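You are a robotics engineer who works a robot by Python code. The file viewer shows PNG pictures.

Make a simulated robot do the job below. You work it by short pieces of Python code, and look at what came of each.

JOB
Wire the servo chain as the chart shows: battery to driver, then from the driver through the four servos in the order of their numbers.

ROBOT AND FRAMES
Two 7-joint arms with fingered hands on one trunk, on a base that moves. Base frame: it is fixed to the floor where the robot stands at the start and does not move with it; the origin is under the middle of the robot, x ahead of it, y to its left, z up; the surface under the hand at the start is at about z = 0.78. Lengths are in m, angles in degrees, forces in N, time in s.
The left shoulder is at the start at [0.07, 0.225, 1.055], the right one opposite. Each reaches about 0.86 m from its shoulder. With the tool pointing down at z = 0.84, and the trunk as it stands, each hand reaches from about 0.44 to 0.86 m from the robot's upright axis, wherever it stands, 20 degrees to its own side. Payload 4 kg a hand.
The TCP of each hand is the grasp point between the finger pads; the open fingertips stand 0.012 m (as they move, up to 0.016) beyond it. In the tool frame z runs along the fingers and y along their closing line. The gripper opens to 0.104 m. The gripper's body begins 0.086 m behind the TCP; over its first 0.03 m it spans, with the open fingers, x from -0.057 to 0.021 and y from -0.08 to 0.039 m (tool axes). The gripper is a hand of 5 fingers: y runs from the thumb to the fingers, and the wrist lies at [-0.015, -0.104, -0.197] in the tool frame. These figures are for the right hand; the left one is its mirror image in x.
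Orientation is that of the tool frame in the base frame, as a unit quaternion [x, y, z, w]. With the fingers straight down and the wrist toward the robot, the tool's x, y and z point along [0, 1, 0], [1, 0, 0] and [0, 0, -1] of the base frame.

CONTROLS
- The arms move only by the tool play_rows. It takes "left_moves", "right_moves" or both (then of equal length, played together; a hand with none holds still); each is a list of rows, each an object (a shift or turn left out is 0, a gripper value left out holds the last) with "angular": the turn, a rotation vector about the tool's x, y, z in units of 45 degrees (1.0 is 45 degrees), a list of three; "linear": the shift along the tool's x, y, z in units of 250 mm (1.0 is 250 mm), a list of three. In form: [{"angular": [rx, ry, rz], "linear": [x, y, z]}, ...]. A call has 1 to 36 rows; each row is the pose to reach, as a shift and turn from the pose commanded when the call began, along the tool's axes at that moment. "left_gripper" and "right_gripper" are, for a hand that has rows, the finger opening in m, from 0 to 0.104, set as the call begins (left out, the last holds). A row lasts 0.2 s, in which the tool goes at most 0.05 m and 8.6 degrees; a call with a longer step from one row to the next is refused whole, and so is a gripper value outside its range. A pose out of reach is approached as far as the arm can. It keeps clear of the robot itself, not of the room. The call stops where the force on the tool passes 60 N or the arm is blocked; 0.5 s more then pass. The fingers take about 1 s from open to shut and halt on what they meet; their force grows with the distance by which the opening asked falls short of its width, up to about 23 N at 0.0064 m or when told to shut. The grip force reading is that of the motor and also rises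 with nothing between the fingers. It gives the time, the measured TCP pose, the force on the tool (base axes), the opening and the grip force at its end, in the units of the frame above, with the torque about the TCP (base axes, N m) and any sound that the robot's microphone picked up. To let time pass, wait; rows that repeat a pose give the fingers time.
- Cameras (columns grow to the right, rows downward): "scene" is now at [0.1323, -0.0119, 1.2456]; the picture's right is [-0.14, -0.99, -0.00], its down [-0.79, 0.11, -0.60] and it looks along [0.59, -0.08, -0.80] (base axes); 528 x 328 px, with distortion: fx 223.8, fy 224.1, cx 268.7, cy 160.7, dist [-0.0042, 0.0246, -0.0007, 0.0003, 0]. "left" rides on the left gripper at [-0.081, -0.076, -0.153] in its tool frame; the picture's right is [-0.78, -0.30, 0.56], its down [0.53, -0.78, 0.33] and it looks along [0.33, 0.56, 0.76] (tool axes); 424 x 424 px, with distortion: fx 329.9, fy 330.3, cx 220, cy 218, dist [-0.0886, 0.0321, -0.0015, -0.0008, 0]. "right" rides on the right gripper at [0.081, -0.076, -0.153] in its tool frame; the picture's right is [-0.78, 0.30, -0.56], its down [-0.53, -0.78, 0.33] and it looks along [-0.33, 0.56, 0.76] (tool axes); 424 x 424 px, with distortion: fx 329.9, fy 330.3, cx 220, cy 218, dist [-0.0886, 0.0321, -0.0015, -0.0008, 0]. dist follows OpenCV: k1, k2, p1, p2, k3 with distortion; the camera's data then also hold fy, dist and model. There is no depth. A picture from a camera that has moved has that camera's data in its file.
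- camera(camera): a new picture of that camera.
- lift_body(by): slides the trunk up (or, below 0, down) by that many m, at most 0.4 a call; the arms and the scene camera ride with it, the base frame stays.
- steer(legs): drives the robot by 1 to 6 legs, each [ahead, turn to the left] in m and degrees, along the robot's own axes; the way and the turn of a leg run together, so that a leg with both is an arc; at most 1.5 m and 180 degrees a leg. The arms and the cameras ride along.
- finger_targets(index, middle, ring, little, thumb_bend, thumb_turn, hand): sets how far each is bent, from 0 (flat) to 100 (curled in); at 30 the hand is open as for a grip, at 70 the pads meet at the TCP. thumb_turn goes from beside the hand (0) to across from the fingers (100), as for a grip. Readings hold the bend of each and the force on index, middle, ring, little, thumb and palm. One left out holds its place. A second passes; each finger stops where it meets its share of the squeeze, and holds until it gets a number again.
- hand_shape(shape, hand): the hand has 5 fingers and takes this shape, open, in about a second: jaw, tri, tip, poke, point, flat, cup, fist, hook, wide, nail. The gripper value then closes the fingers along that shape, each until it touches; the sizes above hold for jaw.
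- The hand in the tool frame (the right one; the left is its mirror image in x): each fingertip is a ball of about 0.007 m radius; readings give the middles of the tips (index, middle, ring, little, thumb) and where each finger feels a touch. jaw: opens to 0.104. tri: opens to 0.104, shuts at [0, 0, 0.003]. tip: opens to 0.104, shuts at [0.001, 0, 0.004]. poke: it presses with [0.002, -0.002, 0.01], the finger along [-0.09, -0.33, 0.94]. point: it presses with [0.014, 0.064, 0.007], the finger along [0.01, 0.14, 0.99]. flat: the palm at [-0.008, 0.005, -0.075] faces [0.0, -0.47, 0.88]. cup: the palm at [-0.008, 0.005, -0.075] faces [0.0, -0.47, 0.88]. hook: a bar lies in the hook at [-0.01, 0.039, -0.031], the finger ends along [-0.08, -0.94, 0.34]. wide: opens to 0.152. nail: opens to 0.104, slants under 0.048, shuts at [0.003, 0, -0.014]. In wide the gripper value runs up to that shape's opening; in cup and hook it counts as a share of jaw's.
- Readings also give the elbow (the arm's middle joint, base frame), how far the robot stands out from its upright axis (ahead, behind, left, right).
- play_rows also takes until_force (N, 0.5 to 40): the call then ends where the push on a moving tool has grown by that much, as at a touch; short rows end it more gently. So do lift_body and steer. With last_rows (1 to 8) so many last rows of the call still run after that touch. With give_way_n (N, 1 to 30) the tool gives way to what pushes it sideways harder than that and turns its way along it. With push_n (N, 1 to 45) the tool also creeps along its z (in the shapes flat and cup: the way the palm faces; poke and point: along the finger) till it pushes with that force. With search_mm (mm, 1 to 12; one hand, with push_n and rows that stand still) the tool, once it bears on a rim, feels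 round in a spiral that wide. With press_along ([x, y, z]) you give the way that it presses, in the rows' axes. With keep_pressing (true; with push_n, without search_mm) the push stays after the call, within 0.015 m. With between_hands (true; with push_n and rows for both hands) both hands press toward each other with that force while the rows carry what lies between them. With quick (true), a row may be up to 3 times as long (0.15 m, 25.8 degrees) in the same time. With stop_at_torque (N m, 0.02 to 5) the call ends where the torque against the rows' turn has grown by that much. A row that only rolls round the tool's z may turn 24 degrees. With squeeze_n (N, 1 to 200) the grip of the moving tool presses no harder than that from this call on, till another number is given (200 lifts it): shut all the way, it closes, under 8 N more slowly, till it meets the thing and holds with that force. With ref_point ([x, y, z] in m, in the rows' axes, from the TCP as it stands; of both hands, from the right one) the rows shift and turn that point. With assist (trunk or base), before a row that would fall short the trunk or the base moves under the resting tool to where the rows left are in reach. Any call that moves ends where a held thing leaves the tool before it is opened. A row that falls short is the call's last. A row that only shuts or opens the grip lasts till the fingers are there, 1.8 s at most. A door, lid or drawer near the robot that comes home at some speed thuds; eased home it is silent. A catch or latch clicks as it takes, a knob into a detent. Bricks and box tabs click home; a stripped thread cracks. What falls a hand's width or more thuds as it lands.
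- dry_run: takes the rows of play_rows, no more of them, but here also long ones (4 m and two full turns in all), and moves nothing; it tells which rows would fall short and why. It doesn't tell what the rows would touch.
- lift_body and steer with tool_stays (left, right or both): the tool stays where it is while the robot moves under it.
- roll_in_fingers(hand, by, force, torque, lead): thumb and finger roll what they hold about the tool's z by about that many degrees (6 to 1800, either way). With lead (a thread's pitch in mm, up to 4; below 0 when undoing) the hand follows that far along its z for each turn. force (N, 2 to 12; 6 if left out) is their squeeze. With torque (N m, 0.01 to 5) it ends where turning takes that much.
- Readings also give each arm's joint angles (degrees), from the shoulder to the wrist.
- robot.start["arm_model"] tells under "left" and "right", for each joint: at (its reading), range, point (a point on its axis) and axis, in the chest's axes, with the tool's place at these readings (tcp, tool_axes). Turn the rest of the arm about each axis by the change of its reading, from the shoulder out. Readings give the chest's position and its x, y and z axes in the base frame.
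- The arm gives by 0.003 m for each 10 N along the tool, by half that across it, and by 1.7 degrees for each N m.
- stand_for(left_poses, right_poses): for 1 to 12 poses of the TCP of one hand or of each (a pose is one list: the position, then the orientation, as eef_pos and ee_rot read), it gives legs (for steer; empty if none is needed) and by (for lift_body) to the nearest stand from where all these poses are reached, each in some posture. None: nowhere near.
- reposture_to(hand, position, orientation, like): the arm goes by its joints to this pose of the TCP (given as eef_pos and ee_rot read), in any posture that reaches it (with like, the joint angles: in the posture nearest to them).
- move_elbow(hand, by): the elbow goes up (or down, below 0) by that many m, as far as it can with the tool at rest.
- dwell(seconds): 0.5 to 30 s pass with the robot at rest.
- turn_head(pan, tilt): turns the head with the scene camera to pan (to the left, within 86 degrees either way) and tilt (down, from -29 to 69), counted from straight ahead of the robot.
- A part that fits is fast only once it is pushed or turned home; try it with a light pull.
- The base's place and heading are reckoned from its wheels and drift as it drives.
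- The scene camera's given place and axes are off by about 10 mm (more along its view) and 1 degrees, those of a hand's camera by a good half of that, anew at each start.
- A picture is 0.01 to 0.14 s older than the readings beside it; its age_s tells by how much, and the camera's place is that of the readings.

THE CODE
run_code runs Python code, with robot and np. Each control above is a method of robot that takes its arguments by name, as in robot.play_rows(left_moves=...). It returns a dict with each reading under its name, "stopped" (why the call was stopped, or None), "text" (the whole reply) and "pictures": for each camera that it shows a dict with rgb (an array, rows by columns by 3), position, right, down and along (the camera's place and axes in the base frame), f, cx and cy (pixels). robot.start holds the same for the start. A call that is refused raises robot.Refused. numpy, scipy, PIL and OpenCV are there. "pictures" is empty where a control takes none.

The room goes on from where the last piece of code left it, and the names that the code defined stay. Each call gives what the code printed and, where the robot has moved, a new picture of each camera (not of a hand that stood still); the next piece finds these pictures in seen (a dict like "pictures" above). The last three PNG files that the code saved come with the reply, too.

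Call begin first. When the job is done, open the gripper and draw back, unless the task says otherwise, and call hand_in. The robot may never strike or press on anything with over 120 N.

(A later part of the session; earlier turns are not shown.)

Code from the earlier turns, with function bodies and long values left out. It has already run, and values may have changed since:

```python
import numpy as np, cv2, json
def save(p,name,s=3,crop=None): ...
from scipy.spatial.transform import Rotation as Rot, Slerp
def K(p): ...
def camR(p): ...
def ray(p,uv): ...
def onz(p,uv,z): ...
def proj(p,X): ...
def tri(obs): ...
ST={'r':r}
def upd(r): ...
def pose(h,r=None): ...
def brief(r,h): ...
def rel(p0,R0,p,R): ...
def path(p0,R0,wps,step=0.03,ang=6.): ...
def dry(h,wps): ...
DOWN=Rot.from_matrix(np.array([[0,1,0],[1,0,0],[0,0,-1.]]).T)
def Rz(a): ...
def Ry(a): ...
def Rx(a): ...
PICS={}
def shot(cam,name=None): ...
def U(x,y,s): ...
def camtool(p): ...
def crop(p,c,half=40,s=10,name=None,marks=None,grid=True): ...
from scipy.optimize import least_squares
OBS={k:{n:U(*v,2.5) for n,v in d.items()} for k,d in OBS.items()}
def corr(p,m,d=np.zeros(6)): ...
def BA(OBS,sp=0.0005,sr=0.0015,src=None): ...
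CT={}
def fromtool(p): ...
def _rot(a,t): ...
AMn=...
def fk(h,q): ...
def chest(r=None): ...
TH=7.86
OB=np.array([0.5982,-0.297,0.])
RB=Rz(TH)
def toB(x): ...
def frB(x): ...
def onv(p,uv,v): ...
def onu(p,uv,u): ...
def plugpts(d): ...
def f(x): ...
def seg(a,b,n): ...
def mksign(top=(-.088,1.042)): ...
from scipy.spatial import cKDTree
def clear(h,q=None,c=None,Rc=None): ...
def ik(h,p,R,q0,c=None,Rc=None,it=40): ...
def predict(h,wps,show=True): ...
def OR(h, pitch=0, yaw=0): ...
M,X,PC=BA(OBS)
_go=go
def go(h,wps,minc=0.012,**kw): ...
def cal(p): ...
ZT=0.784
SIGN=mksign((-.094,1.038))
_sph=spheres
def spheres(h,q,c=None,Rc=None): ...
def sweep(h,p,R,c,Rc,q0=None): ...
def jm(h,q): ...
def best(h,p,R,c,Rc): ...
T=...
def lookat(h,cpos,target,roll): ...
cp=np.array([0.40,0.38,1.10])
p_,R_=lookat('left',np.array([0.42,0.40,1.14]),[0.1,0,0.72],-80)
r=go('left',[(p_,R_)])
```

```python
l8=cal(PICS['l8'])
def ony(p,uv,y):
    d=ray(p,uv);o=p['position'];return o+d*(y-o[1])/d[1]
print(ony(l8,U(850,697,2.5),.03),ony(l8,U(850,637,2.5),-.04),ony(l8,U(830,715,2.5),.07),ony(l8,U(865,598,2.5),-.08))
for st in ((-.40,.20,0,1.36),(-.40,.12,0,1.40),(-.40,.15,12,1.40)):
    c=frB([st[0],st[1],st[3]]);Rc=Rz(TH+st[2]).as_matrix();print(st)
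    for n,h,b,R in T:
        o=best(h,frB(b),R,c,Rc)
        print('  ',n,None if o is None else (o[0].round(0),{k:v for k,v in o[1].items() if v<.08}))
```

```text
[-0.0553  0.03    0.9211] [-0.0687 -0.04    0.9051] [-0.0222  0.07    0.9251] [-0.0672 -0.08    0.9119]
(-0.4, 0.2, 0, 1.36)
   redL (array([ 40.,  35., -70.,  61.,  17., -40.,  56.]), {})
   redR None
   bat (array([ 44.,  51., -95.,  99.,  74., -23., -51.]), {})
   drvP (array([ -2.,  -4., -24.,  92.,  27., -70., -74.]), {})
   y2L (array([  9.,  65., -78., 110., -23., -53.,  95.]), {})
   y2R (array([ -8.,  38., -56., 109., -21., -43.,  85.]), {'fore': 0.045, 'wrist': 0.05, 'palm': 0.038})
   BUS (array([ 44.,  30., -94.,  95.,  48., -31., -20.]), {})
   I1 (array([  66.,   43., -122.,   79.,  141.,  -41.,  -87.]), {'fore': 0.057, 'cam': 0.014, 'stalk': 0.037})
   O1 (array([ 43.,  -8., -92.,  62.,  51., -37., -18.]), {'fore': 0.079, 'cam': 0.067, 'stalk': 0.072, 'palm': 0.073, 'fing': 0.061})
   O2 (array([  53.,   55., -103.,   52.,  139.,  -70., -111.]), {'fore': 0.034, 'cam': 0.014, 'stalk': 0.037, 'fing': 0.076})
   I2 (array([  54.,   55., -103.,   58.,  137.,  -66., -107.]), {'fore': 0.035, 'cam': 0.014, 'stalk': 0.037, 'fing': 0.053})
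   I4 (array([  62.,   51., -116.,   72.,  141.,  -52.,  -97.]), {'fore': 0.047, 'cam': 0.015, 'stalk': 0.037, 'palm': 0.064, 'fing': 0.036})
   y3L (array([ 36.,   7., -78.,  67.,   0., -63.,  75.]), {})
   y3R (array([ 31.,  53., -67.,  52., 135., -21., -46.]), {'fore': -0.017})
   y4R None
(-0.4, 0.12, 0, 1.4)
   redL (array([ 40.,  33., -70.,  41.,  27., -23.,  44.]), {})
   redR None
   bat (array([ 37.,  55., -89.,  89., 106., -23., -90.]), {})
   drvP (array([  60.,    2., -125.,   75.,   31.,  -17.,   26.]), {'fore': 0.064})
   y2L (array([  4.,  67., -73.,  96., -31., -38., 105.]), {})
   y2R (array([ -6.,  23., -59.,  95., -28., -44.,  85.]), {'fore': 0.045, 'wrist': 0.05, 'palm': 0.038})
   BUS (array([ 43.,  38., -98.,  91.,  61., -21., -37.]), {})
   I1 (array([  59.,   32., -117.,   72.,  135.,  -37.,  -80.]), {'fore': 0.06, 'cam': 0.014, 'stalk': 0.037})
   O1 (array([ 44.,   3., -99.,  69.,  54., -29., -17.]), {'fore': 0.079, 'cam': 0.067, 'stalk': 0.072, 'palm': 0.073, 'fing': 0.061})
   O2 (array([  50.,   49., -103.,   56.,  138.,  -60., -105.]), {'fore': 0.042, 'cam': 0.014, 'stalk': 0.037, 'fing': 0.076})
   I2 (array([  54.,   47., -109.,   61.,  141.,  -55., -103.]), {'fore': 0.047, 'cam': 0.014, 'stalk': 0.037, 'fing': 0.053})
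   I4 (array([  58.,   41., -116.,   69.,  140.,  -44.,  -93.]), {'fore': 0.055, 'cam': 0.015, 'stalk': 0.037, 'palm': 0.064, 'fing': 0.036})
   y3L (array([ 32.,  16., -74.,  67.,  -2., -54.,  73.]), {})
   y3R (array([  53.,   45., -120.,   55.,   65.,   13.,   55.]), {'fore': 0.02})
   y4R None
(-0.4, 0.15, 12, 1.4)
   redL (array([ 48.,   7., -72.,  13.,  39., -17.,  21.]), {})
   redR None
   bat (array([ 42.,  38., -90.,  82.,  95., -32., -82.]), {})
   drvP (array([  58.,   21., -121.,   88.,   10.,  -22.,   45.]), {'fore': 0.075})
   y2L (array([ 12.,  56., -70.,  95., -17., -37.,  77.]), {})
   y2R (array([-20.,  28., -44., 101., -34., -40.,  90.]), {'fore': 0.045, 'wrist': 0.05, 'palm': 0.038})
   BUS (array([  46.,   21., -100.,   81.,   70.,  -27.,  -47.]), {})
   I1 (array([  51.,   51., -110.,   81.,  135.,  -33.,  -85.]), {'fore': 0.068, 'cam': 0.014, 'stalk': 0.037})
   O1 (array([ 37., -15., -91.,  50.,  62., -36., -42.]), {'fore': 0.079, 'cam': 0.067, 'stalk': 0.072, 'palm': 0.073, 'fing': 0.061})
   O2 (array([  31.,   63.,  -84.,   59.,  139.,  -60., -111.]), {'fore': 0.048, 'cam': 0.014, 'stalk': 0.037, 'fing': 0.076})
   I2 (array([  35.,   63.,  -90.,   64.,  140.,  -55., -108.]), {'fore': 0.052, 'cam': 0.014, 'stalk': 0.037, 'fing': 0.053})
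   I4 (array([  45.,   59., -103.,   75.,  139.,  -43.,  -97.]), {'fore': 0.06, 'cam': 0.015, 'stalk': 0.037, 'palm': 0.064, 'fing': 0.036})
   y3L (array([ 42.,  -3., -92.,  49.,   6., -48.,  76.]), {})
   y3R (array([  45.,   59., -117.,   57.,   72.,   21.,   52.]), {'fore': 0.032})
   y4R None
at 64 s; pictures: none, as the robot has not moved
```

```python
# reference textures of the board, for finding it again after drives
SV=dict(bat=.3441,drvP=.2415,BUS=.1974,I3=.0947,O3=.0650,I1=.0005,O1=-.0293,I4=-.0938,O4=-.1236,I2=-.1881,O2=-.2179); ZS=.8205; ZTOP=.8422
RES=.0003
def rect(p,c,e1,e2,h1,h2,res=RES,fr=None):
    a=np.arange(-round(h1/res),round(h1/res)+1)*res;b=np.arange(-round(h2/res),round(h2/res)+1)*res
    G=np.array(c)+a[None,:,None]*np.array(e1)+b[:,None,None]*np.array(e2)
    uv=proj(p,(fr or frB)(G.reshape(-1,3))).reshape(len(b),len(a),2).astype(np.float32)
    return cv2.remap(p['rgb'],uv[...,0],uv[...,1],cv2.INTER_CUBIC)
FE=((0,-1,0),(0,0,-1));TE=((0,-1,0),(-1,0,0))
PAT={}
def addpat(n,ref,c,E,h1,h2,cm=None): PAT[n]=dict(c=np.array(c if cm is None else cm,float),E=E,h=(h1,h2),t=rect(ref,c,*E,h1,h2))
up=np.array([0,0,.005])
for n,ref in (('bat','r4'),('drvP','l3'),('BUS','l3')):
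    uvc=onu(PC[ref],OBS[ref][n],0); addpat(n,PC[ref],uvc+up,FE,.014,.011,cm=np.array([0,SV[n],ZS])+up)
for n in ('I3','O3','I1','O1','I4','O4','I2','O2'):
    uvc=onu(PC['l4'],OBS['l4'][n[0]+'3'],0); addpat(n,PC['l4'],uvc+up,FE,.012,.011,cm=np.array([0,SV[n],ZS])+up)
addpat('batL',PC['r3'],(.023,.405,ZTOP),TE,.016,.016);addpat('batR',PC['r3'],(.023,.337,ZTOP),TE,.016,.016)
addpat('drvL',PC['l3'],(.0255,.248,ZTOP),TE,.015,.016);addpat('drvR',PC['l3'],(.0255,.195,ZTOP),TE,.015,.016)
addpat('t3',PC['l4'],(.017,SV['I3']-.002,ZTOP),TE,.016,.016);addpat('t1',PC['l4'],(.017,SV['I1']-.002,ZTOP),TE,.016,.016)
def gray(a): return cv2.cvtColor(a,cv2.COLOR_RGB2GRAY).astype(np.float32)
def match(p,mg=.012,thr=.7,show=False,names=None):
    out=[]
    for n,P in PAT.items():
        if names and n not in names: continue
        cw=frB(P['c']);d=cw-p['position'];
        if d@p['along']<.6*np.linalg.norm(d): continue
        nrm=RB.apply(np.cross(*P['E']))
        if abs(nrm@d)/np.linalg.norm(d)<.22: continue
        uv=proj(p,cw)[0];H,W=p['rgb'].shape[:2]
        if not(12<uv[0]<W-12 and 12<uv[1]<H-12): continue
        im=rect(p,P['c'],*P['E'],P['h'][0]+mg,P['h'][1]+mg)
        S=cv2.matchTemplate(cv2.GaussianBlur(gray(im),(0,0),1.5),cv2.GaussianBlur(gray(P['t']),(0,0),1.5),cv2.TM_CCOEFF_NORMED)
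        _,mx,_,(x,y)=cv2.minMaxLoc(S)
        if mx<thr or x in(0,S.shape[1]-1) or y in (0,S.shape[0]-1): continue
        sub=lambda a,b,c:(a-c)/(2*(a-2*b+c))
        dx=(x+sub(*S[y,x-1:x+2])-(S.shape[1]-1)/2)*RES;dy=(y+sub(*S[y-1:y+2,x])-(S.shape[0]-1)/2)*RES
        q=P['c']+dx*np.array(P['E'][0])+dy*np.array(P['E'][1])
        out.append((n,P['c'],proj(p,frB(q))[0]))
        if show: print(f'{n}:{mx:.2f}({dx*1e3:.1f},{dy*1e3:.1f})',end=' ')
    if show: print()
    return out
for k in PC: print(k,end=' ');match(PC[k],show=True)
r=go('left',[([0.45,0.25,1.15],Rz(-10)*DOWN)],quiet=True)
r=go('right',[([0.47,-0.15,1.16],Rz(10)*DOWN)],quiet=True)
print(r['left_elbow'],r['right_elbow'],r['stands out'])
r=upd(robot.steer(legs=[[0,-40],[0.23,0],[0,48]],until_force=15));print(r['stopped'],r['robot x, y, heading'],r['chest position'],r['chest axes'],toB(r['chest position']))
r=upd(robot.turn_head(pan=0,tilt=55))
```

```text
l1 bat:0.97(0.2,0.8) drvP:0.98(-0.3,0.7) batL:0.98(-0.2,-0.4) batR:0.99(0.0,-0.2) drvL:0.96(-0.1,0.2) 
l2 bat:0.98(0.8,0.7) BUS:0.97(0.1,0.3) I3:0.90(-0.6,0.2) O3:0.83(-0.2,-0.1) I1:0.86(-0.5,-0.3) O1:0.79(-0.4,-0.3) I4:0.83(-0.4,-0.7) O4:0.77(-0.0,-0.8) I2:0.81(-0.9,-1.4) O2:0.73(-1.2,-1.5) batL:0.77(0.1,0.5) batR:0.96(0.7,0.5) t3:0.87(1.1,0.1) t1:0.87(1.6,-0.0) 
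l3 bat:0.99(0.0,0.4) drvP:1.00(-0.1,0.5) BUS:1.00(0.0,0.2) I3:0.99(0.1,0.2) drvL:1.00(-0.0,0.0) drvR:1.00(0.0,0.0) t3:0.99(0.7,0.3) 
l4 drvP:0.98(0.0,0.6) BUS:0.98(0.1,0.1) I3:1.00(-0.1,-0.1) O3:1.00(-0.1,-0.4) I1:0.99(-0.1,-0.6) O1:0.99(-0.3,-0.9) drvL:0.90(0.1,0.2) t3:1.00(0.0,0.0) t1:1.00(-0.0,0.0) 
l5 BUS:0.84(0.6,0.1) I1:0.97(-0.4,-0.7) O1:0.95(-0.6,-0.9) I4:0.93(-0.8,-1.1) O4:0.90(-1.0,-1.3) I2:0.91(-1.5,-1.3) O2:0.84(-1.9,-1.8) 
l6 batL:0.74(-1.0,-0.0) 
r3 bat:0.98(-0.3,1.0) drvP:0.98(-0.2,0.8) BUS:0.99(-0.0,0.2) batL:1.00(0.0,-0.0) batR:1.00(0.0,0.0) drvR:0.96(-0.2,0.3) 
r4 bat:1.00(-0.1,0.8) drvP:0.99(-0.0,0.7) BUS:0.98(0.1,0.4) batL:0.98(0.3,0.2) batR:0.99(0.1,0.1) drvL:0.76(-0.2,0.5) drvR:0.75(0.0,0.4) 
r5 drvP:0.96(-0.7,1.2) 
[0.1939, 0.5293, 1.242] [0.2884, -0.4706, 1.288] [0.519, 0.27, 0.604, 0.542]
None [0.1782, -0.1534, 7.8] [0.1791, -0.1532, 1.2789] [[0.9906, 0.1366, -0.0001], [-0.1366, 0.9906, 0.0], [0.0001, 0.0, 1.0]] [-0.3955  0.1998  1.2789]
at 89 s; pictures: scene, right, left
```

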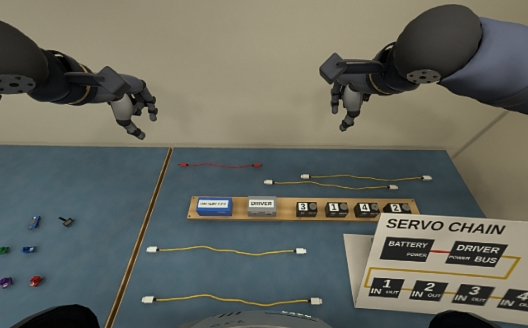

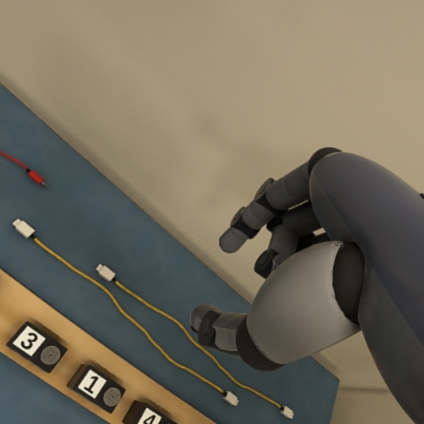

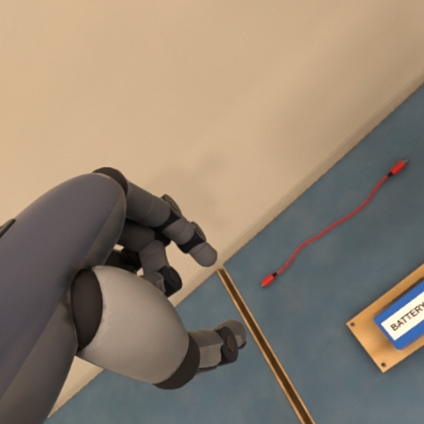

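```python
def reloc(pics,mg=.015):
    global OB,TH,RB
    for it in range(2):
        ms=[(cal(p),match(cal(p),mg=mg if it==0 else .004,show=it==1,thr=.8)) for p in pics]
        def f(x):
            res=[]
            for i,(p,m) in enumerate(ms):
                d=x[4+6*i:10+6*i]
                if m:
                    Pw=Rz(x[3]).apply([a[1] for a in m])+x[:3]
                    res.append((proj(corr(p,np.zeros(6),d),Pw)-np.array([a[2] for a in m])).ravel()/.4)
                res+=[d[:3]/.0006,d[3:]/.0015]
            res.append([x[2]/.001]); return np.concatenate(res)
        s=least_squares(f,np.r_[OB,TH,np.zeros(6*len(ms))],x_scale=np.r_[[1e-3]*3,.1,[1e-3]*6*len(ms)],loss='soft_l1')
        print('shift',((s.x[:3]-OB)*1000).round(1),round(s.x[3]-TH,2),'cost',round(s.cost,1),'n',sum(len(m) for _,m in ms))
        OB=s.x[:3].copy();TH=s.x[3];RB=Rz(TH)
    print('OB',OB,'TH',TH)
L=[]
r=go('left',[(frB([-.05,.36,1.0]),OR('left',-20,40)),(frB([-.04,.32,.90]),OR('left',-25,38))],quiet=True);L.append(shot('left','l9'))
r=go('left',[(frB([-.04,.18,.89]),OR('left',-25,30))],quiet=True);L.append(shot('left','l10'))
r=go('left',[(frB([-.05,.08,.88]),OR('left',-10,20))]);L.append(shot('left','l11'))
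reloc(L)
save(L[-1],'a.png',2.5)
```

```text
left t 91.6 stop None p [0.5571 0.076  1.0656] F [-0.4, -0.6, 0.9] T [0.02, 0.05, -0.02] w 0.0346 gf 0.0 ff [0.1, 0.1, 0.1, 0.0, 0.0, 0.1] q [56.3, 62.7, -58.1, 144.0, 50.2, -79.8, 41.9]
   | left hand out of reach, approached as far as the arm can: row 2 (row 2: joint 4 at its end (1 is at the shoulder); short by 0.019 m and 2.0 degrees)
   | left joints allow a turn about the tool's z of: [230.0, 0.0]
   err [ 19.3705 300.5892 185.6   ] 39.17
   clear {}
shift [-2.2 -1.   0.3] -0.11 cost 2.8 n 9
batL:0.99(-0.4,-0.3) batR:0.99(-0.3,-0.4) 
batL:0.99(0.8,0.5) batR:0.99(0.9,0.4) 
bat:0.90(-0.5,0.7) batL:0.99(-0.4,-0.4) batR:0.99(-0.1,-0.5) drvL:0.96(-0.4,-0.4) 
shift [ 0.4  0.  -0.1] 0.05 cost 1.9 n 8
OB [ 0.5964 -0.2979  0.0002] TH 7.792404045623799
at 92 s; pictures: scene, left, a.png
```

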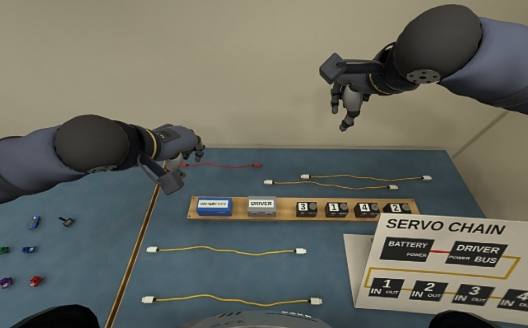

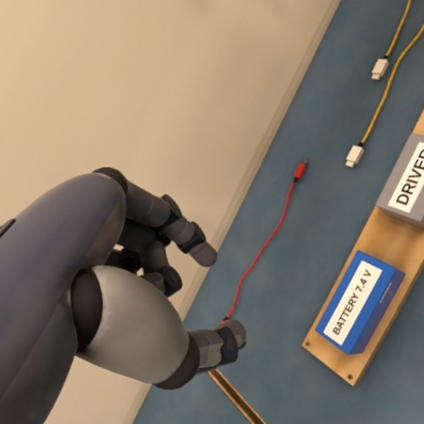

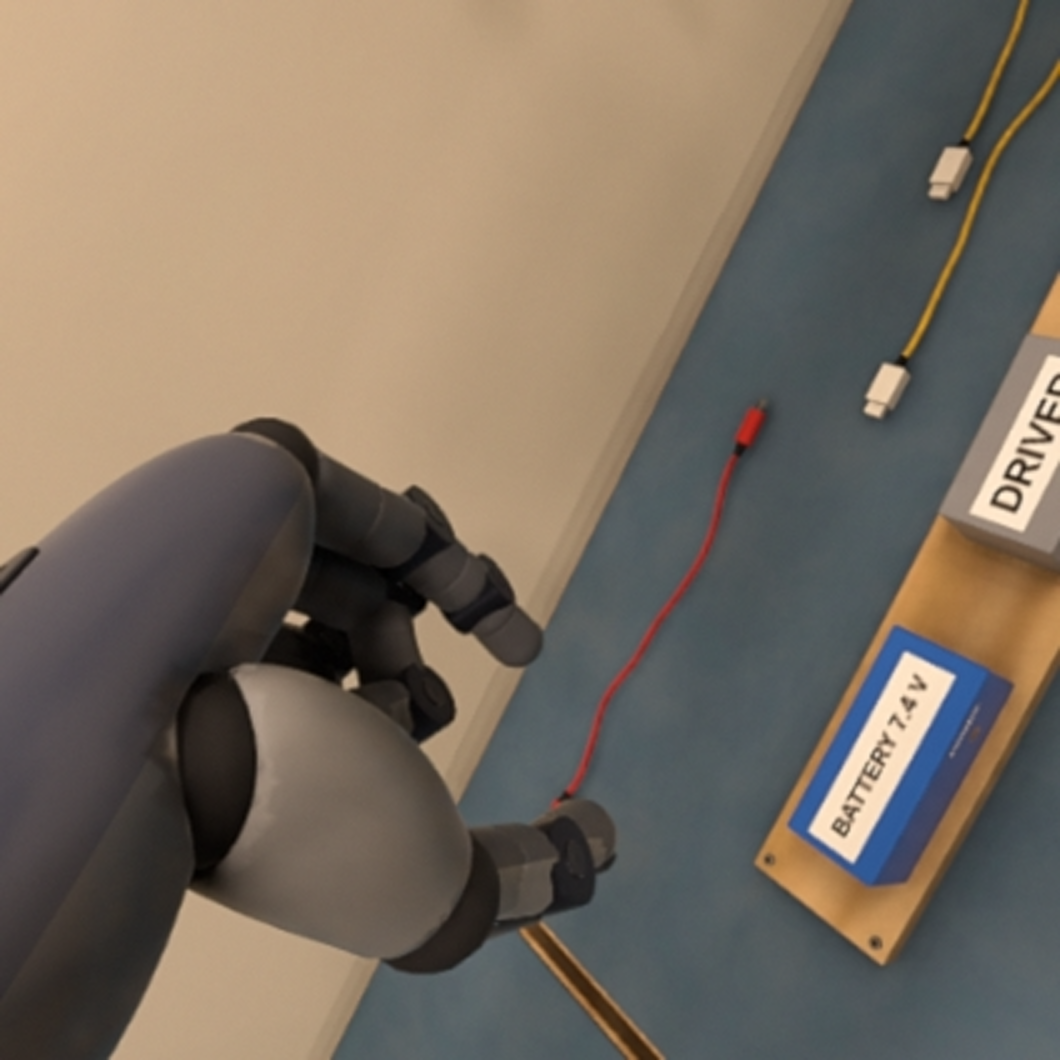

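```python
def predict(h,wps,show=True):
    p0,R0=pose(h);q=ST['r'][h+'_joint angles'];mn={};em=0;j=999
    for p,R in path(p0,R0,wps,.02,5):
        q,e=ik(h,p,R,q);em=max(em,e);j=min(j,jm(h,q))
        for k,v in clear(h,q).items(): mn[k]=min(mn.get(k,9),v)
    if show: print(h,'pred q',q.round(0),'err',round(em,4),'jm',round(j,1),{k:v for k,v in mn.items() if v<.08})
    return mn,em
def go(h,wps,minc=0.012,force=False,**kw):
    mn,em=predict(h,wps,show=False); bad={k:v for k,v in mn.items() if v<minc}
    if bad or (em>.002 and not force): raise RuntimeError(f'clearance {bad} ik {em}')
    r=_go(h,wps,**kw)
    if 'out of reach' in r['text'] or (r['stopped'] and 'until_force' not in kw):
        brief(r,h); raise RuntimeError('short or stopped')
    if not kw.get('quiet'): 
        c=clear(h); c={k:v for k,v in c.items() if v<.06}
        if c: print('   clear',c)
    return r
def brief(r,h):
    p,R=pose(h,r)
    print(h,'t',r['time_s'],'stop',r['stopped'],'B',toB(p),'F_B',RB.inv().apply(r[h+'_ft_force']).round(1),'w',r[h+'_grip_width'],'gf',r[h+'_grip_force'],'ff',r[h+'_finger forces'],'q',np.round(r[h+'_joint angles']).astype(int))
    known=set(robot.start.keys())
    for l in r['text'].split('\n'):
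        if l.split(':')[0] not in known and 'joints allow' not in l: print('   |',l)
L=[]
r=go('left',[(frB([.03,.33,1.0]),OR('left',-5,50)),(frB([.0,.32,.92]),OR('left',-15,40)),(frB([-.04,.32,.89]),OR('left',-22,38))],quiet=True);L.append(shot('left','l9'))
r=go('left',[(frB([-.04,.18,.89]),OR('left',-25,30))],quiet=True);L.append(shot('left','l10'))
r=go('left',[(frB([-.05,.08,.88]),OR('left',-10,20))]);L.append(shot('left','l11'))
reloc(L)
save(L[-1],'a.png',2.5)
```

```text
left t 96.5 stop None B [-0.0497  0.0806  0.8791] F_B [-0.1  0.6 -1. ] w 0.0346 gf 0.1 ff [0.0, 0.1, 0.0, 0.1, 0.0, 0.1] q [ 39  13 -82 112  20 -69  18]
   err [ 0.1958  0.6577 -0.9383] 0.45
shift [ 1.4 -0.3  0. ] 0.31 cost 5.5 n 22
bat:0.99(0.2,0.2) drvP:0.99(-0.3,0.6) BUS:0.99(-0.2,0.3) batR:0.99(0.3,-0.6) drvL:0.97(-0.1,0.2) drvR:0.98(-0.2,0.3) 
drvP:0.99(0.5,0.5) BUS:0.99(0.6,0.2) I3:0.99(0.4,0.1) O3:0.99(0.5,-0.1) I1:0.98(0.9,-0.2) O1:0.97(0.9,-0.4) t3:0.99(0.7,0.3) t1:0.99(0.9,0.4) 
I3:0.89(-0.3,-0.5) O3:0.99(-0.4,-0.6) I1:0.99(-0.3,-0.7) O1:0.98(-0.5,-0.9) I4:0.95(-0.5,-1.0) O4:0.92(-0.6,-1.2) I2:0.92(-0.8,-1.3) O2:0.86(-1.0,-1.5) 
shift [-0.  0.  0.] 0.0 cost 5.8 n 22
OB [ 0.5978 -0.2983  0.0003] TH 8.105842447502031
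at 96 s; pictures: scene, left, a.png
```

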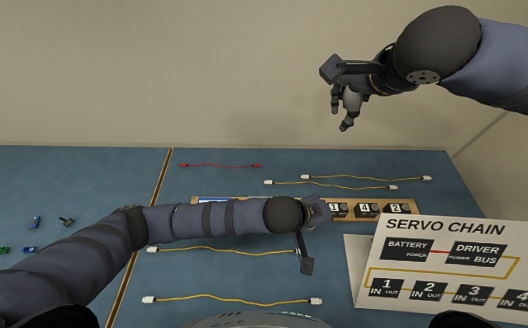

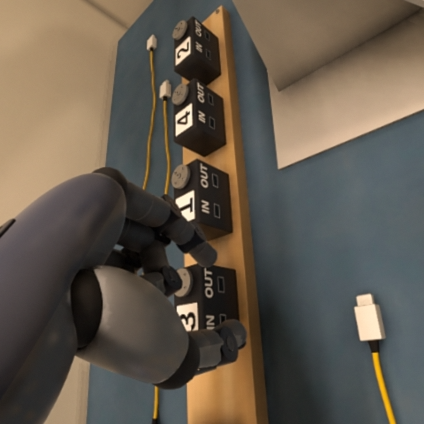

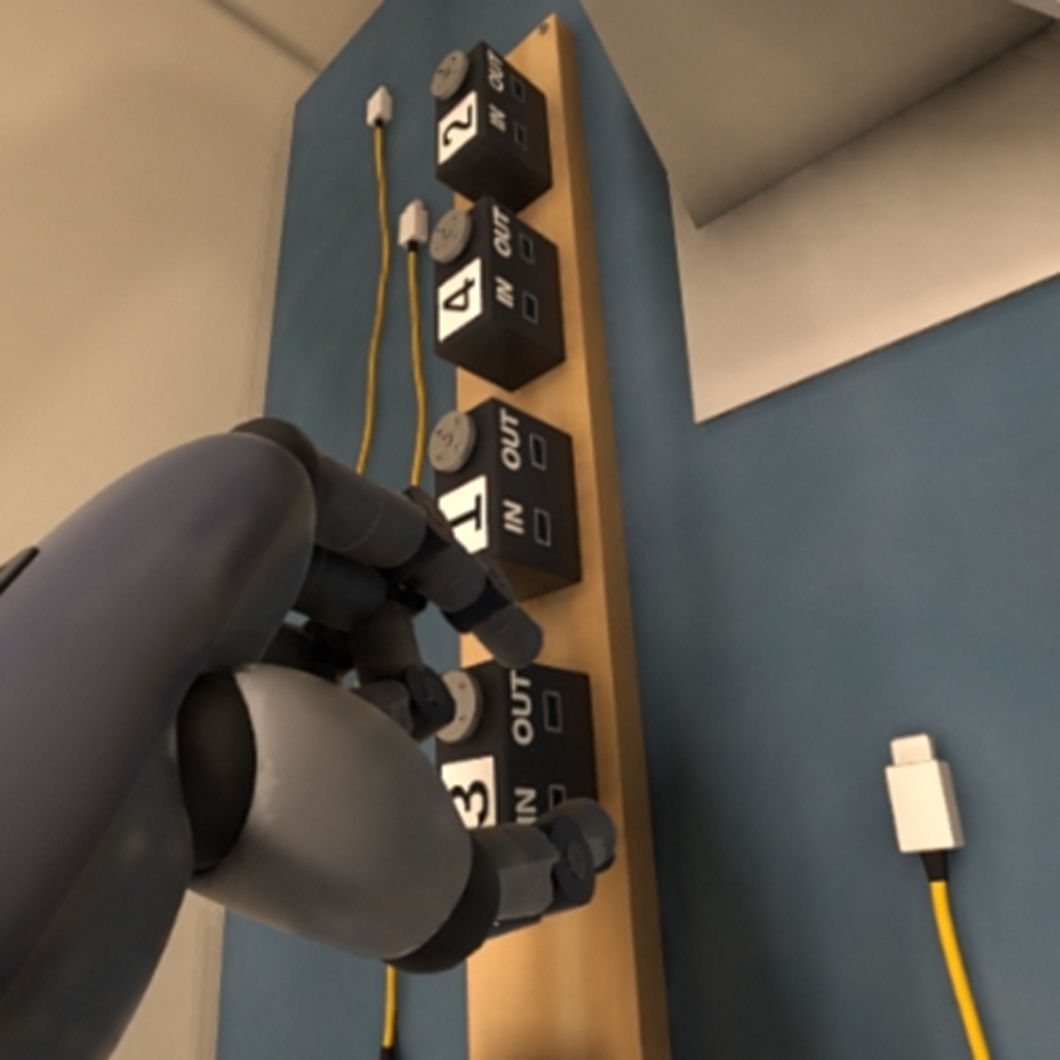

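```python
r=go('left',[(frB([-.0,.15,.94]),OR('left',-10,40)),(frB([.12,.45,.94]),OR('left',-10,95)),(frB([.205,.524,.835]),OR('left',-10,99))],grip=0.03)
p=cal(shot('left','l12'))
a=proj(p,frB([[.2034,.5348,.789],[.207,.5129,.789]]))
crop(p,a.mean(0),50,9,'a.png',marks=[a[0],a[1]]);
print(r['left_fingertips'])
```

```text
left t 101.1 stop None B [0.2067 0.5268 0.8344] F_B [0.1 0.6 0.1] w 0.0323 gf 0.0 ff [0.0, 0.0, 0.1, 0.1, 0.0, 0.1] q [ 35  42 -50  85  20 -63  46]
   err [ 1.2709  2.9979 -0.5933] 0.43
[[-0.0011, 0.0229, 0.0036], [0.0092, -0.0041, -0.0466], [0.0253, -0.0073, -0.0556], [0.0359, -0.0075, -0.0615], [0.0005, -0.0231, 0.0029]]
at 101 s; pictures: scene, left, a.png
```

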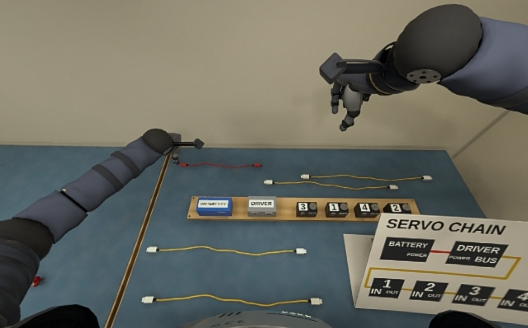

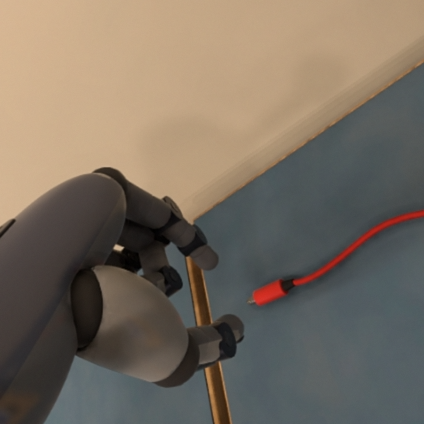

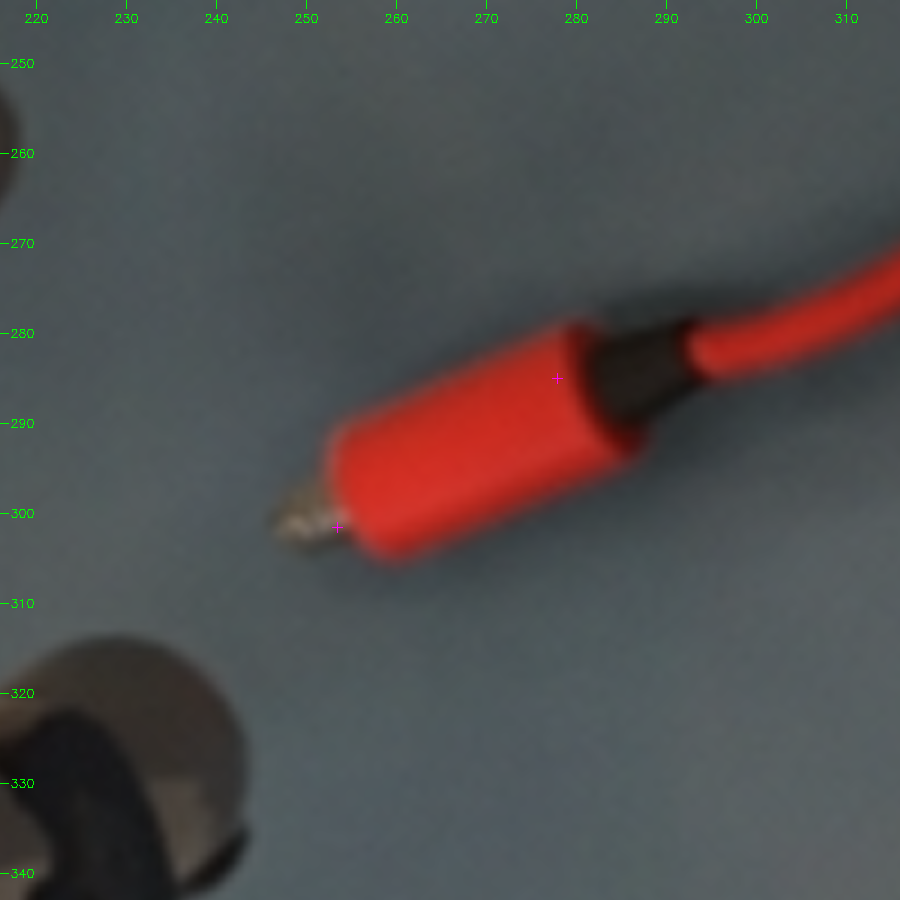

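```python
from scipy.spatial import ConvexHull
from scipy.ndimage import map_coordinates, gaussian_filter
WD=dict(L=.0215,W=.0138,H=.0084,n=.0068,w=.0101,h=.0046)
RD=dict(L=.022,R=.0053,n=.008,r=.0026)
def parts(kind):
    if kind=='red':
        t=np.linspace(0,2*np.pi,36,endpoint=False);c=lambda x,r:np.c_[np.full(36,x),r*np.cos(t),r*np.sin(t)]
        return [np.vstack([c(0,RD['R']),c(-RD['L'],RD['R'])]),np.vstack([c(0,RD['r']),c(RD['n'],RD['r'])])]
    d=WD;box=lambda x0,x1,w,h:np.array([[x,y*w/2,z*h/2] for x in(x0,x1) for y in(-1,1) for z in(-1,1)])
    return [box(-d['L'],0,d['W'],d['H']),box(0,d['n'],d['w'],d['h'])]
def Tx(x): return np.array(x[:3]),Rot.from_euler('ZYX',x[3:6],degrees=True)
def outline(p,kind,x,F):
    t,R=Tx(x);W=lambda P:F(R.apply(P)+t)
    Ps=parts(kind);uv=[proj(p,W(P)) for P in Ps];H=[ConvexHull(a).vertices for a in uv]
    S=[];N=[]
    for k in range(1 if kind=='red' else 2):
        v=H[k];oth=uv[1-k][H[1-k]].astype(np.float32)
        for i,j in zip(v,np.roll(v,-1)):
            e=uv[k][j]-uv[k][i];l=np.linalg.norm(e)
            if l<.3: continue
            n=np.array([e[1],-e[0]])/l;m=max(1,int(l/1.0))
            for s_ in (np.arange(m)+.5)/m:
                q=uv[k][i]+e*s_
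                if kind!='red' and (cv2.pointPolygonTest(oth,tuple(map(float,q+n*.5)),False)>0 or min(s_,1-s_)*l<1): continue
                S.append(Ps[k][i]*(1-s_)+Ps[k][j]*s_);N.append(n)
    return np.array(S),np.array(N),[np.vstack([a[v],a[v[:1]]]) for a,v in zip(uv,H)]
def score(p,kind):
    a=p['rgb'].astype(float)
    s=a[...,0]-(a[...,1]+a[...,2])/2 if kind=='red' else np.minimum(a[...,0],a[...,2]*1.35)
    return gaussian_filter(s,.5)
def fitplug(ps,kind,x0,sd,F=None,rng=(5,3,2,1.5),thr=6,cap=None):
    ps=ps if isinstance(ps,list) else [ps];F=F or frB;x=np.array(x0,float);sd=np.array(sd,float)
    Fs=F if isinstance(F,list) else [F]*len(ps)
    sc=[score(p,kind) if cap is None else np.minimum(score(p,kind),cap) for p in ps]
    for rg in rng:
        D=[]
        for p,s_,F in zip(ps,sc,Fs):
            S,N,_=outline(p,kind,x,F);t,R=Tx(x);uv=proj(p,F(R.apply(S)+t))
            o=np.arange(-rg-.5,rg+.51,.25);Q=uv[:,None]+o[None,:,None]*N[:,None]
            pr=map_coordinates(s_,[Q[...,1],Q[...,0]],order=3,mode='nearest');g=pr[:,:-4]-pr[:,4:];oo=o[2:-2]
            k=g.argmax(1);gm=g.max(1);ok=(gm>thr)&(k>0)&(k<len(oo)-1)
            D.append((p,F,S[ok],N[ok],uv[ok]+oo[k[ok]][:,None]*N[ok]))
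        def f(y):
            t,R=Tx(y);e=np.concatenate([((proj(p,F(R.apply(S)+t))-Q)*N).sum(1) for p,F,S,N,Q in D if len(S)]);c=max(.4,rg/4)
            return np.r_[np.sign(e)*np.sqrt(np.log1p((e/c)**2))*c/.7,(y-x0)/sd]
        x=least_squares(f,x,x_scale=[1e-3]*3+[1]*3).x
    return x
def showplug(p,kind,x,F=None,name='a.png',half=36,s=11,extra=[]):
    F=F or frB;_,_,H=outline(p,kind,x,F);t,R=Tx(x)
    if kind!='red':
        d=WD;H=H+[proj(p,F(R.apply([[a,b*d['W']/2,d['H']/2] for a,b in((0,1),(0,-1),(-d['L'],-1),(-d['L'],1),(0,1))])+t))]
    c=proj(p,F(R.apply([-.005,0,0])+t))[0]
    return crop(p,c,half,s,name,marks=H+list(extra))
def fx(x): return f'pos {np.round(np.array(x[:3])*1000,1)} ypr {np.round(x[3:],1)}'
x0=np.r_[toB(onz(p,(256,297.5),ZT+.0053)),97,0,0]
xRL=fitplug(p,'red',x0,[.003,.003,.0001,8,.3,.1]);print(fx(xRL))
showplug(p,'red',xRL);
tp,tR=pose('left');ft=np.array(r['left_fingertips'])[[0,4]]
t=np.linspace(0,2*np.pi,30);mk=[proj(p,tp+tR.apply(f_)+.007*(np.outer(np.cos(t),p['right'])+np.outer(np.sin(t),p['down']))) for f_ in ft]
crop(p,(215,290),60,8,'b.png',marks=mk);
```

```text
pos [204.8 530.7 789. ] ypr [90.2  0.  -0. ]
at 101 s; pictures: a.png, b.png
```

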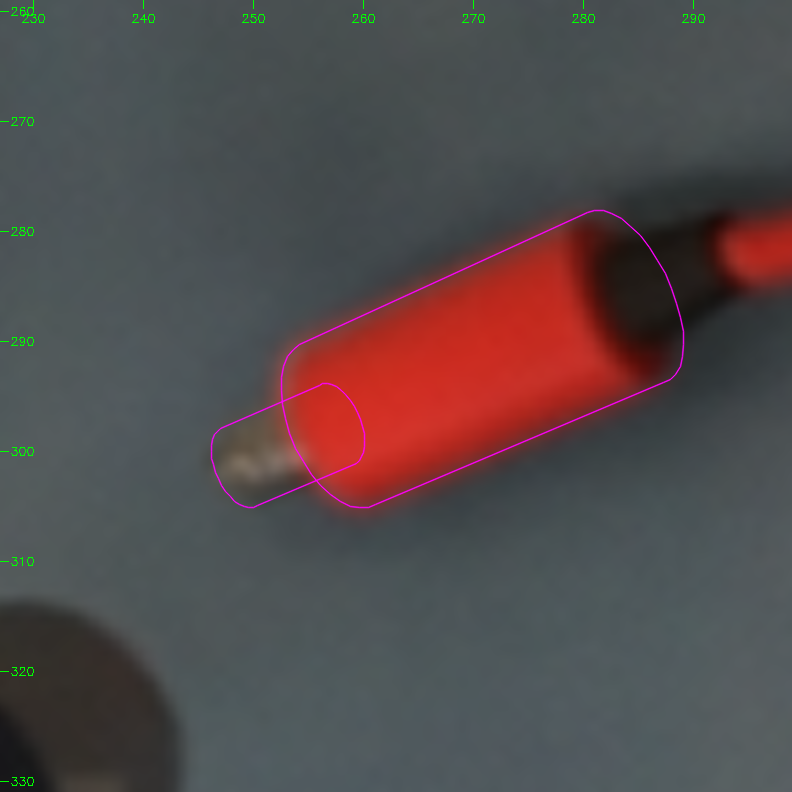

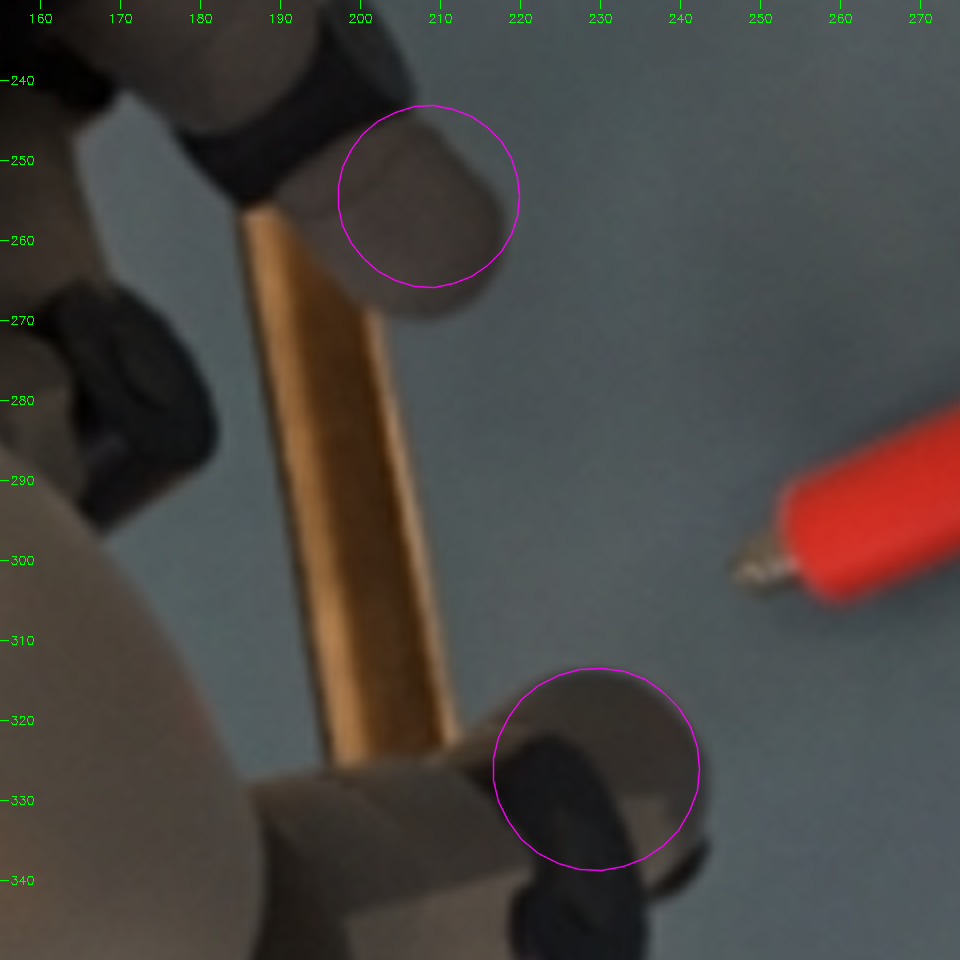

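```python
RD['L']=.0212
def fine(h,p,R,tol=.0007,n=3):
    for i in range(n):
        p0,R0=pose(h)
        if np.linalg.norm(p0-p)<tol and np.degrees((R0.inv()*R).magnitude())<.6: break
        _go(h,[(p,R)],quiet=True)
    return (pose(h)[0]-p)*1000
def pickpose(h,x,back,pitch,z):
    R=OR(h,pitch,x[3]); g=np.array(x[:3])-Rz(x[3]).apply([back,0,0]); g[2]=z
    return frB(g)-R.apply([0,0,.0035]),R
p_,R_=pickpose('left',xRL,.012,-10,ZT+.017)
r=go('left',[(p_,R_)],grip=.024);print(fine('left',p_,R_))
p=cal(shot('left'));x=fitplug(p,'red',xRL,[.003,.003,.0001,8,.3,.1]);print(fx(x));showplug(p,'red',x,half=50,s=9)
p_,R_=pickpose('left',x,.012,-10,ZT+.003)
r=go('left',[(p_,R_)],step=.002,until_force=2.0)
print(r['left_fingertips'])
```

```text
left t 101.9 stop None B [0.2053 0.5158 0.8044] F_B [-0.1  0.1 -0.1] w 0.0219 gf 0.1 ff [0.1, 0.1, 0.1, 0.1, 0.0, 0.1] q [ 34  41 -52  82  21 -54  40]
   err [ 0.807  -2.1982 -0.0401] 0.3
[-0.393  -0.4982 -0.1401]
pos [204.3 531.7 789. ] ypr [90.3  0.  -0. ]
left t 105.1 stop stopped in row 7 (left hand): the force on the tool changed by as much as was asked; the commanded pose now lies on the row's line, as far along as the tool got B [0.2045 0.5176 0.7917] F_B [-0.1 -0.7  0.1] w 0.0255 gf 0.1 ff [0.6, 0.0, 0.0, 0.0, 0.0, 0.0] q [ 33  40 -52  79  20 -52  40]
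   | left_touch: [[-0.0034, 0.0203, 0.012], -, -, -, -]
   | stopped in row 7 (left hand): the force on the tool changed by as much as was asked; the commanded pose now lies on the row's line, as far along as the tool got
   err [ 0.3278 -1.4364  1.2599] 0.17
[[-0.0003, 0.0188, 0.0034], [0.0089, -0.0046, -0.0467], [0.0253, -0.0073, -0.0556], [0.0369, -0.0086, -0.0621], [-0.0003, -0.0206, 0.0034]]
at 105 s; pictures: scene, left, a.png
```

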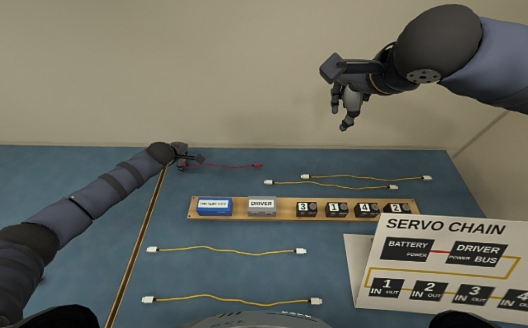

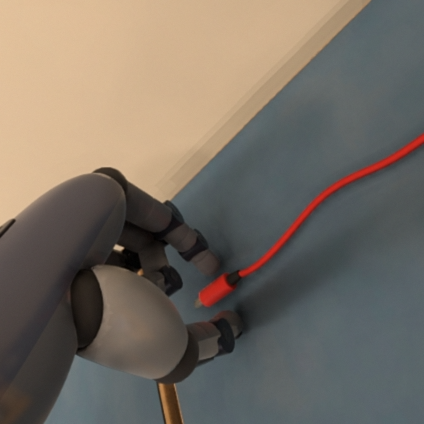

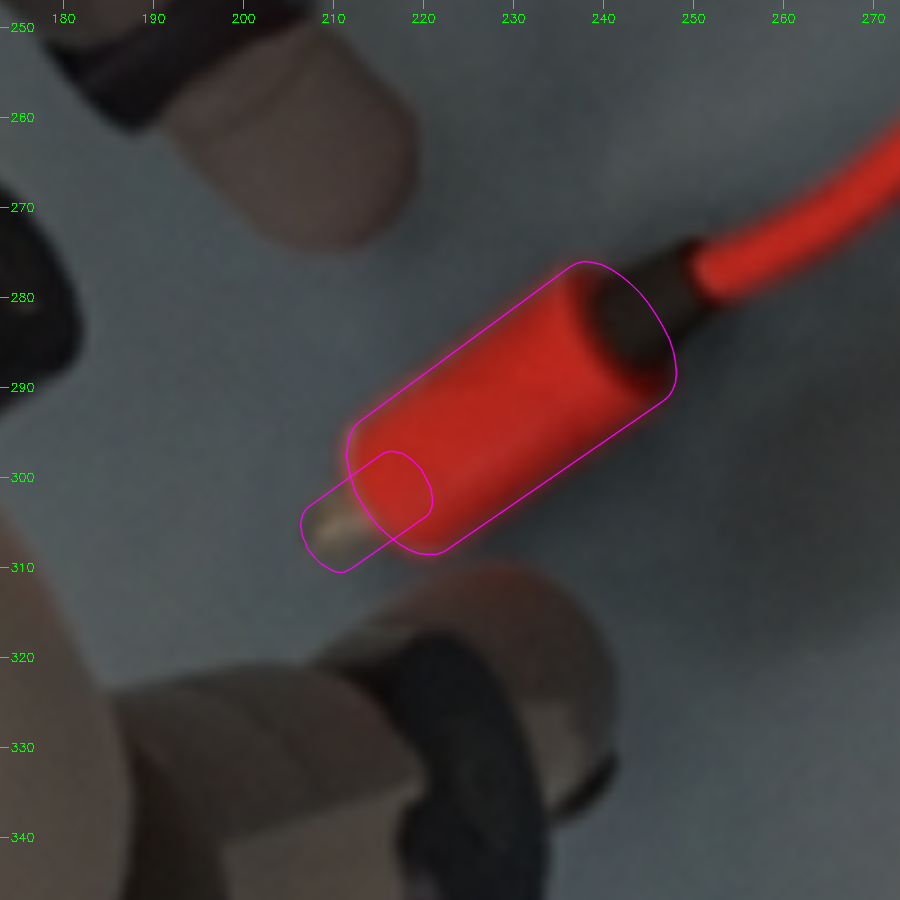

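```python
def toolF(p):
    # frame: nose direction of an upright hand along x; rigid to the camera
    h=p['cam'];Rh=(Rz(90 if h=='right' else -90)*DOWN)
    c,Rc_=CT[h];q=corr(dict(p,position=Rh.apply(c),right=Rh.apply(Rc_[:,0]),down=Rh.apply(Rc_[:,1]),along=Rh.apply(Rc_[:,2])),M[h])
    return q
ID=lambda P:np.array(P)
p1=cal(shot('left'))
for z in (.7853,.789):
    x0=x.copy();x0[2]=z
    print(fx(fitplug(p1,'red',x0,[.003,.003,.0001,8,.3,.1])),fx(fitplug(cal(PICS['l12']),'red',x0,[.003,.003,.0001,8,.3,.1])))
r=upd(robot.play_rows(left_moves=[{}]*4,left_gripper=0.0,squeeze_n=8));brief(r,'left');print(r['left_fingertips'])
p=toolF(shot('left'))
xh=fitplug(p,'red',[.013,0,-.003,0,10,0],[.003,.0005,.003,5,3,.1],F=ID);print(fx(xh));showplug(p,'red',xh,F=ID,half=45,s=9);
```

```text
pos [204.5 532.8 785.3] ypr [90.3  0.  -0. ] pos [205.9 533.  785.3] ypr [90.2  0.  -0. ]
pos [202.7 529.7 789. ] ypr [89.9  0.  -0. ] pos [204.8 530.6 789. ] ypr [90.2  0.  -0. ]
left t 106.4 stop None B [0.2048 0.5176 0.7921] F_B [0.9 0.8 1.7] w 0.0067 gf 7.9 ff [5.5, 0.1, 0.1, 0.1, 3.3, 0.0] q [ 33  41 -52  79  20 -52  40]
   | left_mean force: [0.63, 0.22, 1.49]
   | left_touch: [[-0.0022, 0.0076, 0.0077], -, -, -, [-0.0007, -0.0066, 0.0049]]
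   | right_mean force: [-0.1, -0.16, 0.06]
[[-0.0001, 0.0086, 0.0039], [0.0088, -0.0046, -0.0481], [0.0253, -0.0073, -0.0556], [0.0356, -0.0089, -0.0625], [0.0002, -0.0119, 0.0024]]
pos [12.3 -0.4  2.9] ypr [-2.   9.4 -0. ]
at 107 s; pictures: scene, left, a.png
```

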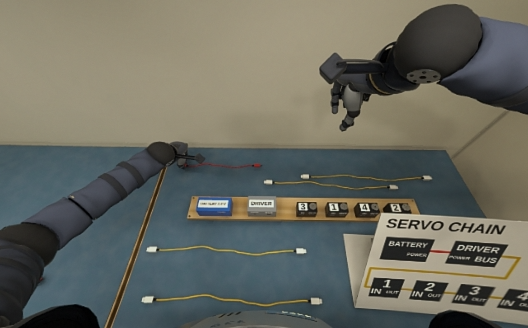

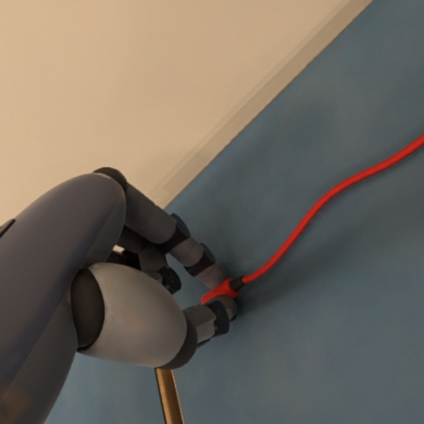

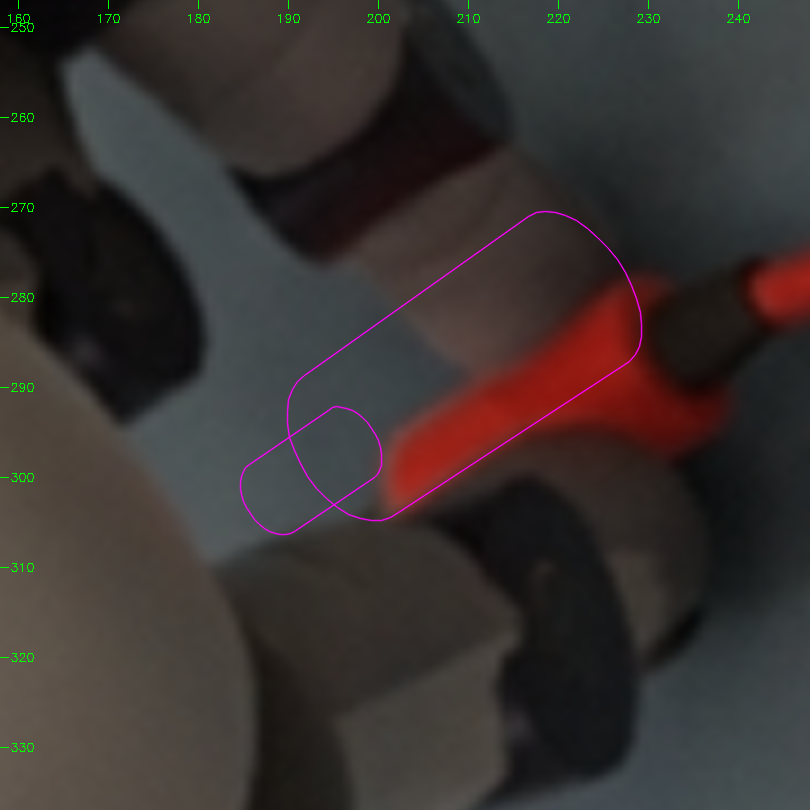

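```python
ZT=0.780
w=[(frB([.12,.12,1.10]),OR('right',-5,-85)),(frB([.19,.23,.95]),OR('right',-10,-88)),(frB([.206,.243,.835]),OR('right',-10,-88))]
print(toB(pose('right')[0]),ST['r']['right_joint angles'],clear('right'))
predict('right',w);print(dry('right',w))
```

```text
[0.0742 0.0529 1.1589] [91.2, 51.7, -74.8, 128.9, 66.7, -87.3, 65.3] {'upper': 0.193, 'fore': 0.204, 'wrist': 0.288, 'cam': 0.314, 'stalk': 0.291, 'palm': 0.236, 'fing': 0.2, 'wallR': 0.191, 'table': 0.436}
right pred q [  66.   -0. -100.   62.   32.  -68.   77.] err 0.0 jm 16.6 {'upper': 0.069}
every row is in reach
right fingertips at the last pose, as now bent (base frame): [[0.792, -0.026, 0.831], [0.764, -0.03, 0.884], [0.763, -0.046, 0.893], [0.764, -0.055, 0.901], [0.743, -0.034, 0.832]]
at 107 s; pictures: scene
```

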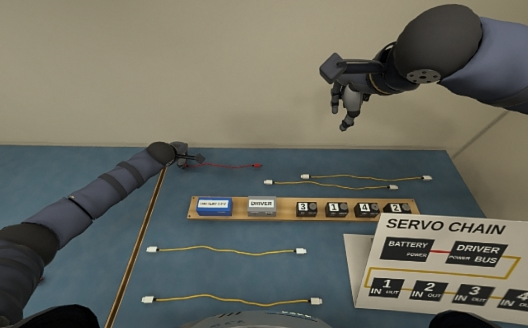

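```python
def armgap(ql,qr):
    A=spheres('left',ql);B=spheres('right',qr);m=9
    for k,(v,ra) in A.items():
        for l,(w_,rb) in B.items():
            m=min(m,np.linalg.norm(v[:,None]-w_[None],axis=2).min()-ra-rb)
    return round(float(m),3)
_clear=clear
def predict(h,wps,show=True):
    p0,R0=pose(h);q=ST['r'][h+'_joint angles'];mn={};em=0;j=999
    for p,R in path(p0,R0,wps,.02,5):
        q,e=ik(h,p,R,q);em=max(em,e);j=min(j,jm(h,q));c=clear(h,q)
        c['arms']=armgap(q,ST['r']['right_joint angles']) if h=='left' else armgap(ST['r']['left_joint angles'],q)
        for k,v in c.items(): mn[k]=min(mn.get(k,9),v)
    if show: print(h,'pred q',q.round(0),'err',round(em,4),'jm',round(j,1),{k:v for k,v in mn.items() if v<.08})
    return mn,em
w=[(frB([.12,.12,1.10]),OR('right',0,-85)),(frB([.19,.23,.95]),OR('right',0,-88)),(frB([.206,.243,.83]),OR('right',0,-88))]
predict('right',w)
r=go('right',w,grip=.024)
p=cal(shot('right'))
x0=np.r_[.2055,.2345,ZT+.0053,-88,0,0]
xRR=fitplug(p,'red',x0,[.005,.005,.0001,8,.3,.1],rng=(8,5,3,2,1.5));print(fx(xRR));showplug(p,'red',xRR);
```

```text
right pred q [ 64.   6. -97.  67.  30. -61.  81.] err 0.0 jm 16.6 {'upper': 0.052, 'fore': 0.063, 'arms': 0.043}
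right t 110.4 stop None B [0.2052 0.2395 0.8294] F_B [-0.6 -0.2 -1. ] w 0.0261 gf 0.2 ff [0.1, 0.1, 0.1, 0.0, 0.0, 0.1] q [ 63   6 -96  68  30 -61  80]
   | left_touch: [[-0.0004, 0.0046, 0.0057], -, -, -, [-0.0013, -0.0065, 0.0059]]
   err [-0.3407 -3.5504 -0.5933] 0.26
   clear {'upper': 0.051}
pos [209.  231.6 785.3] ypr [-89.5   0.    0. ]
at 110 s; pictures: scene, right, a.png
```

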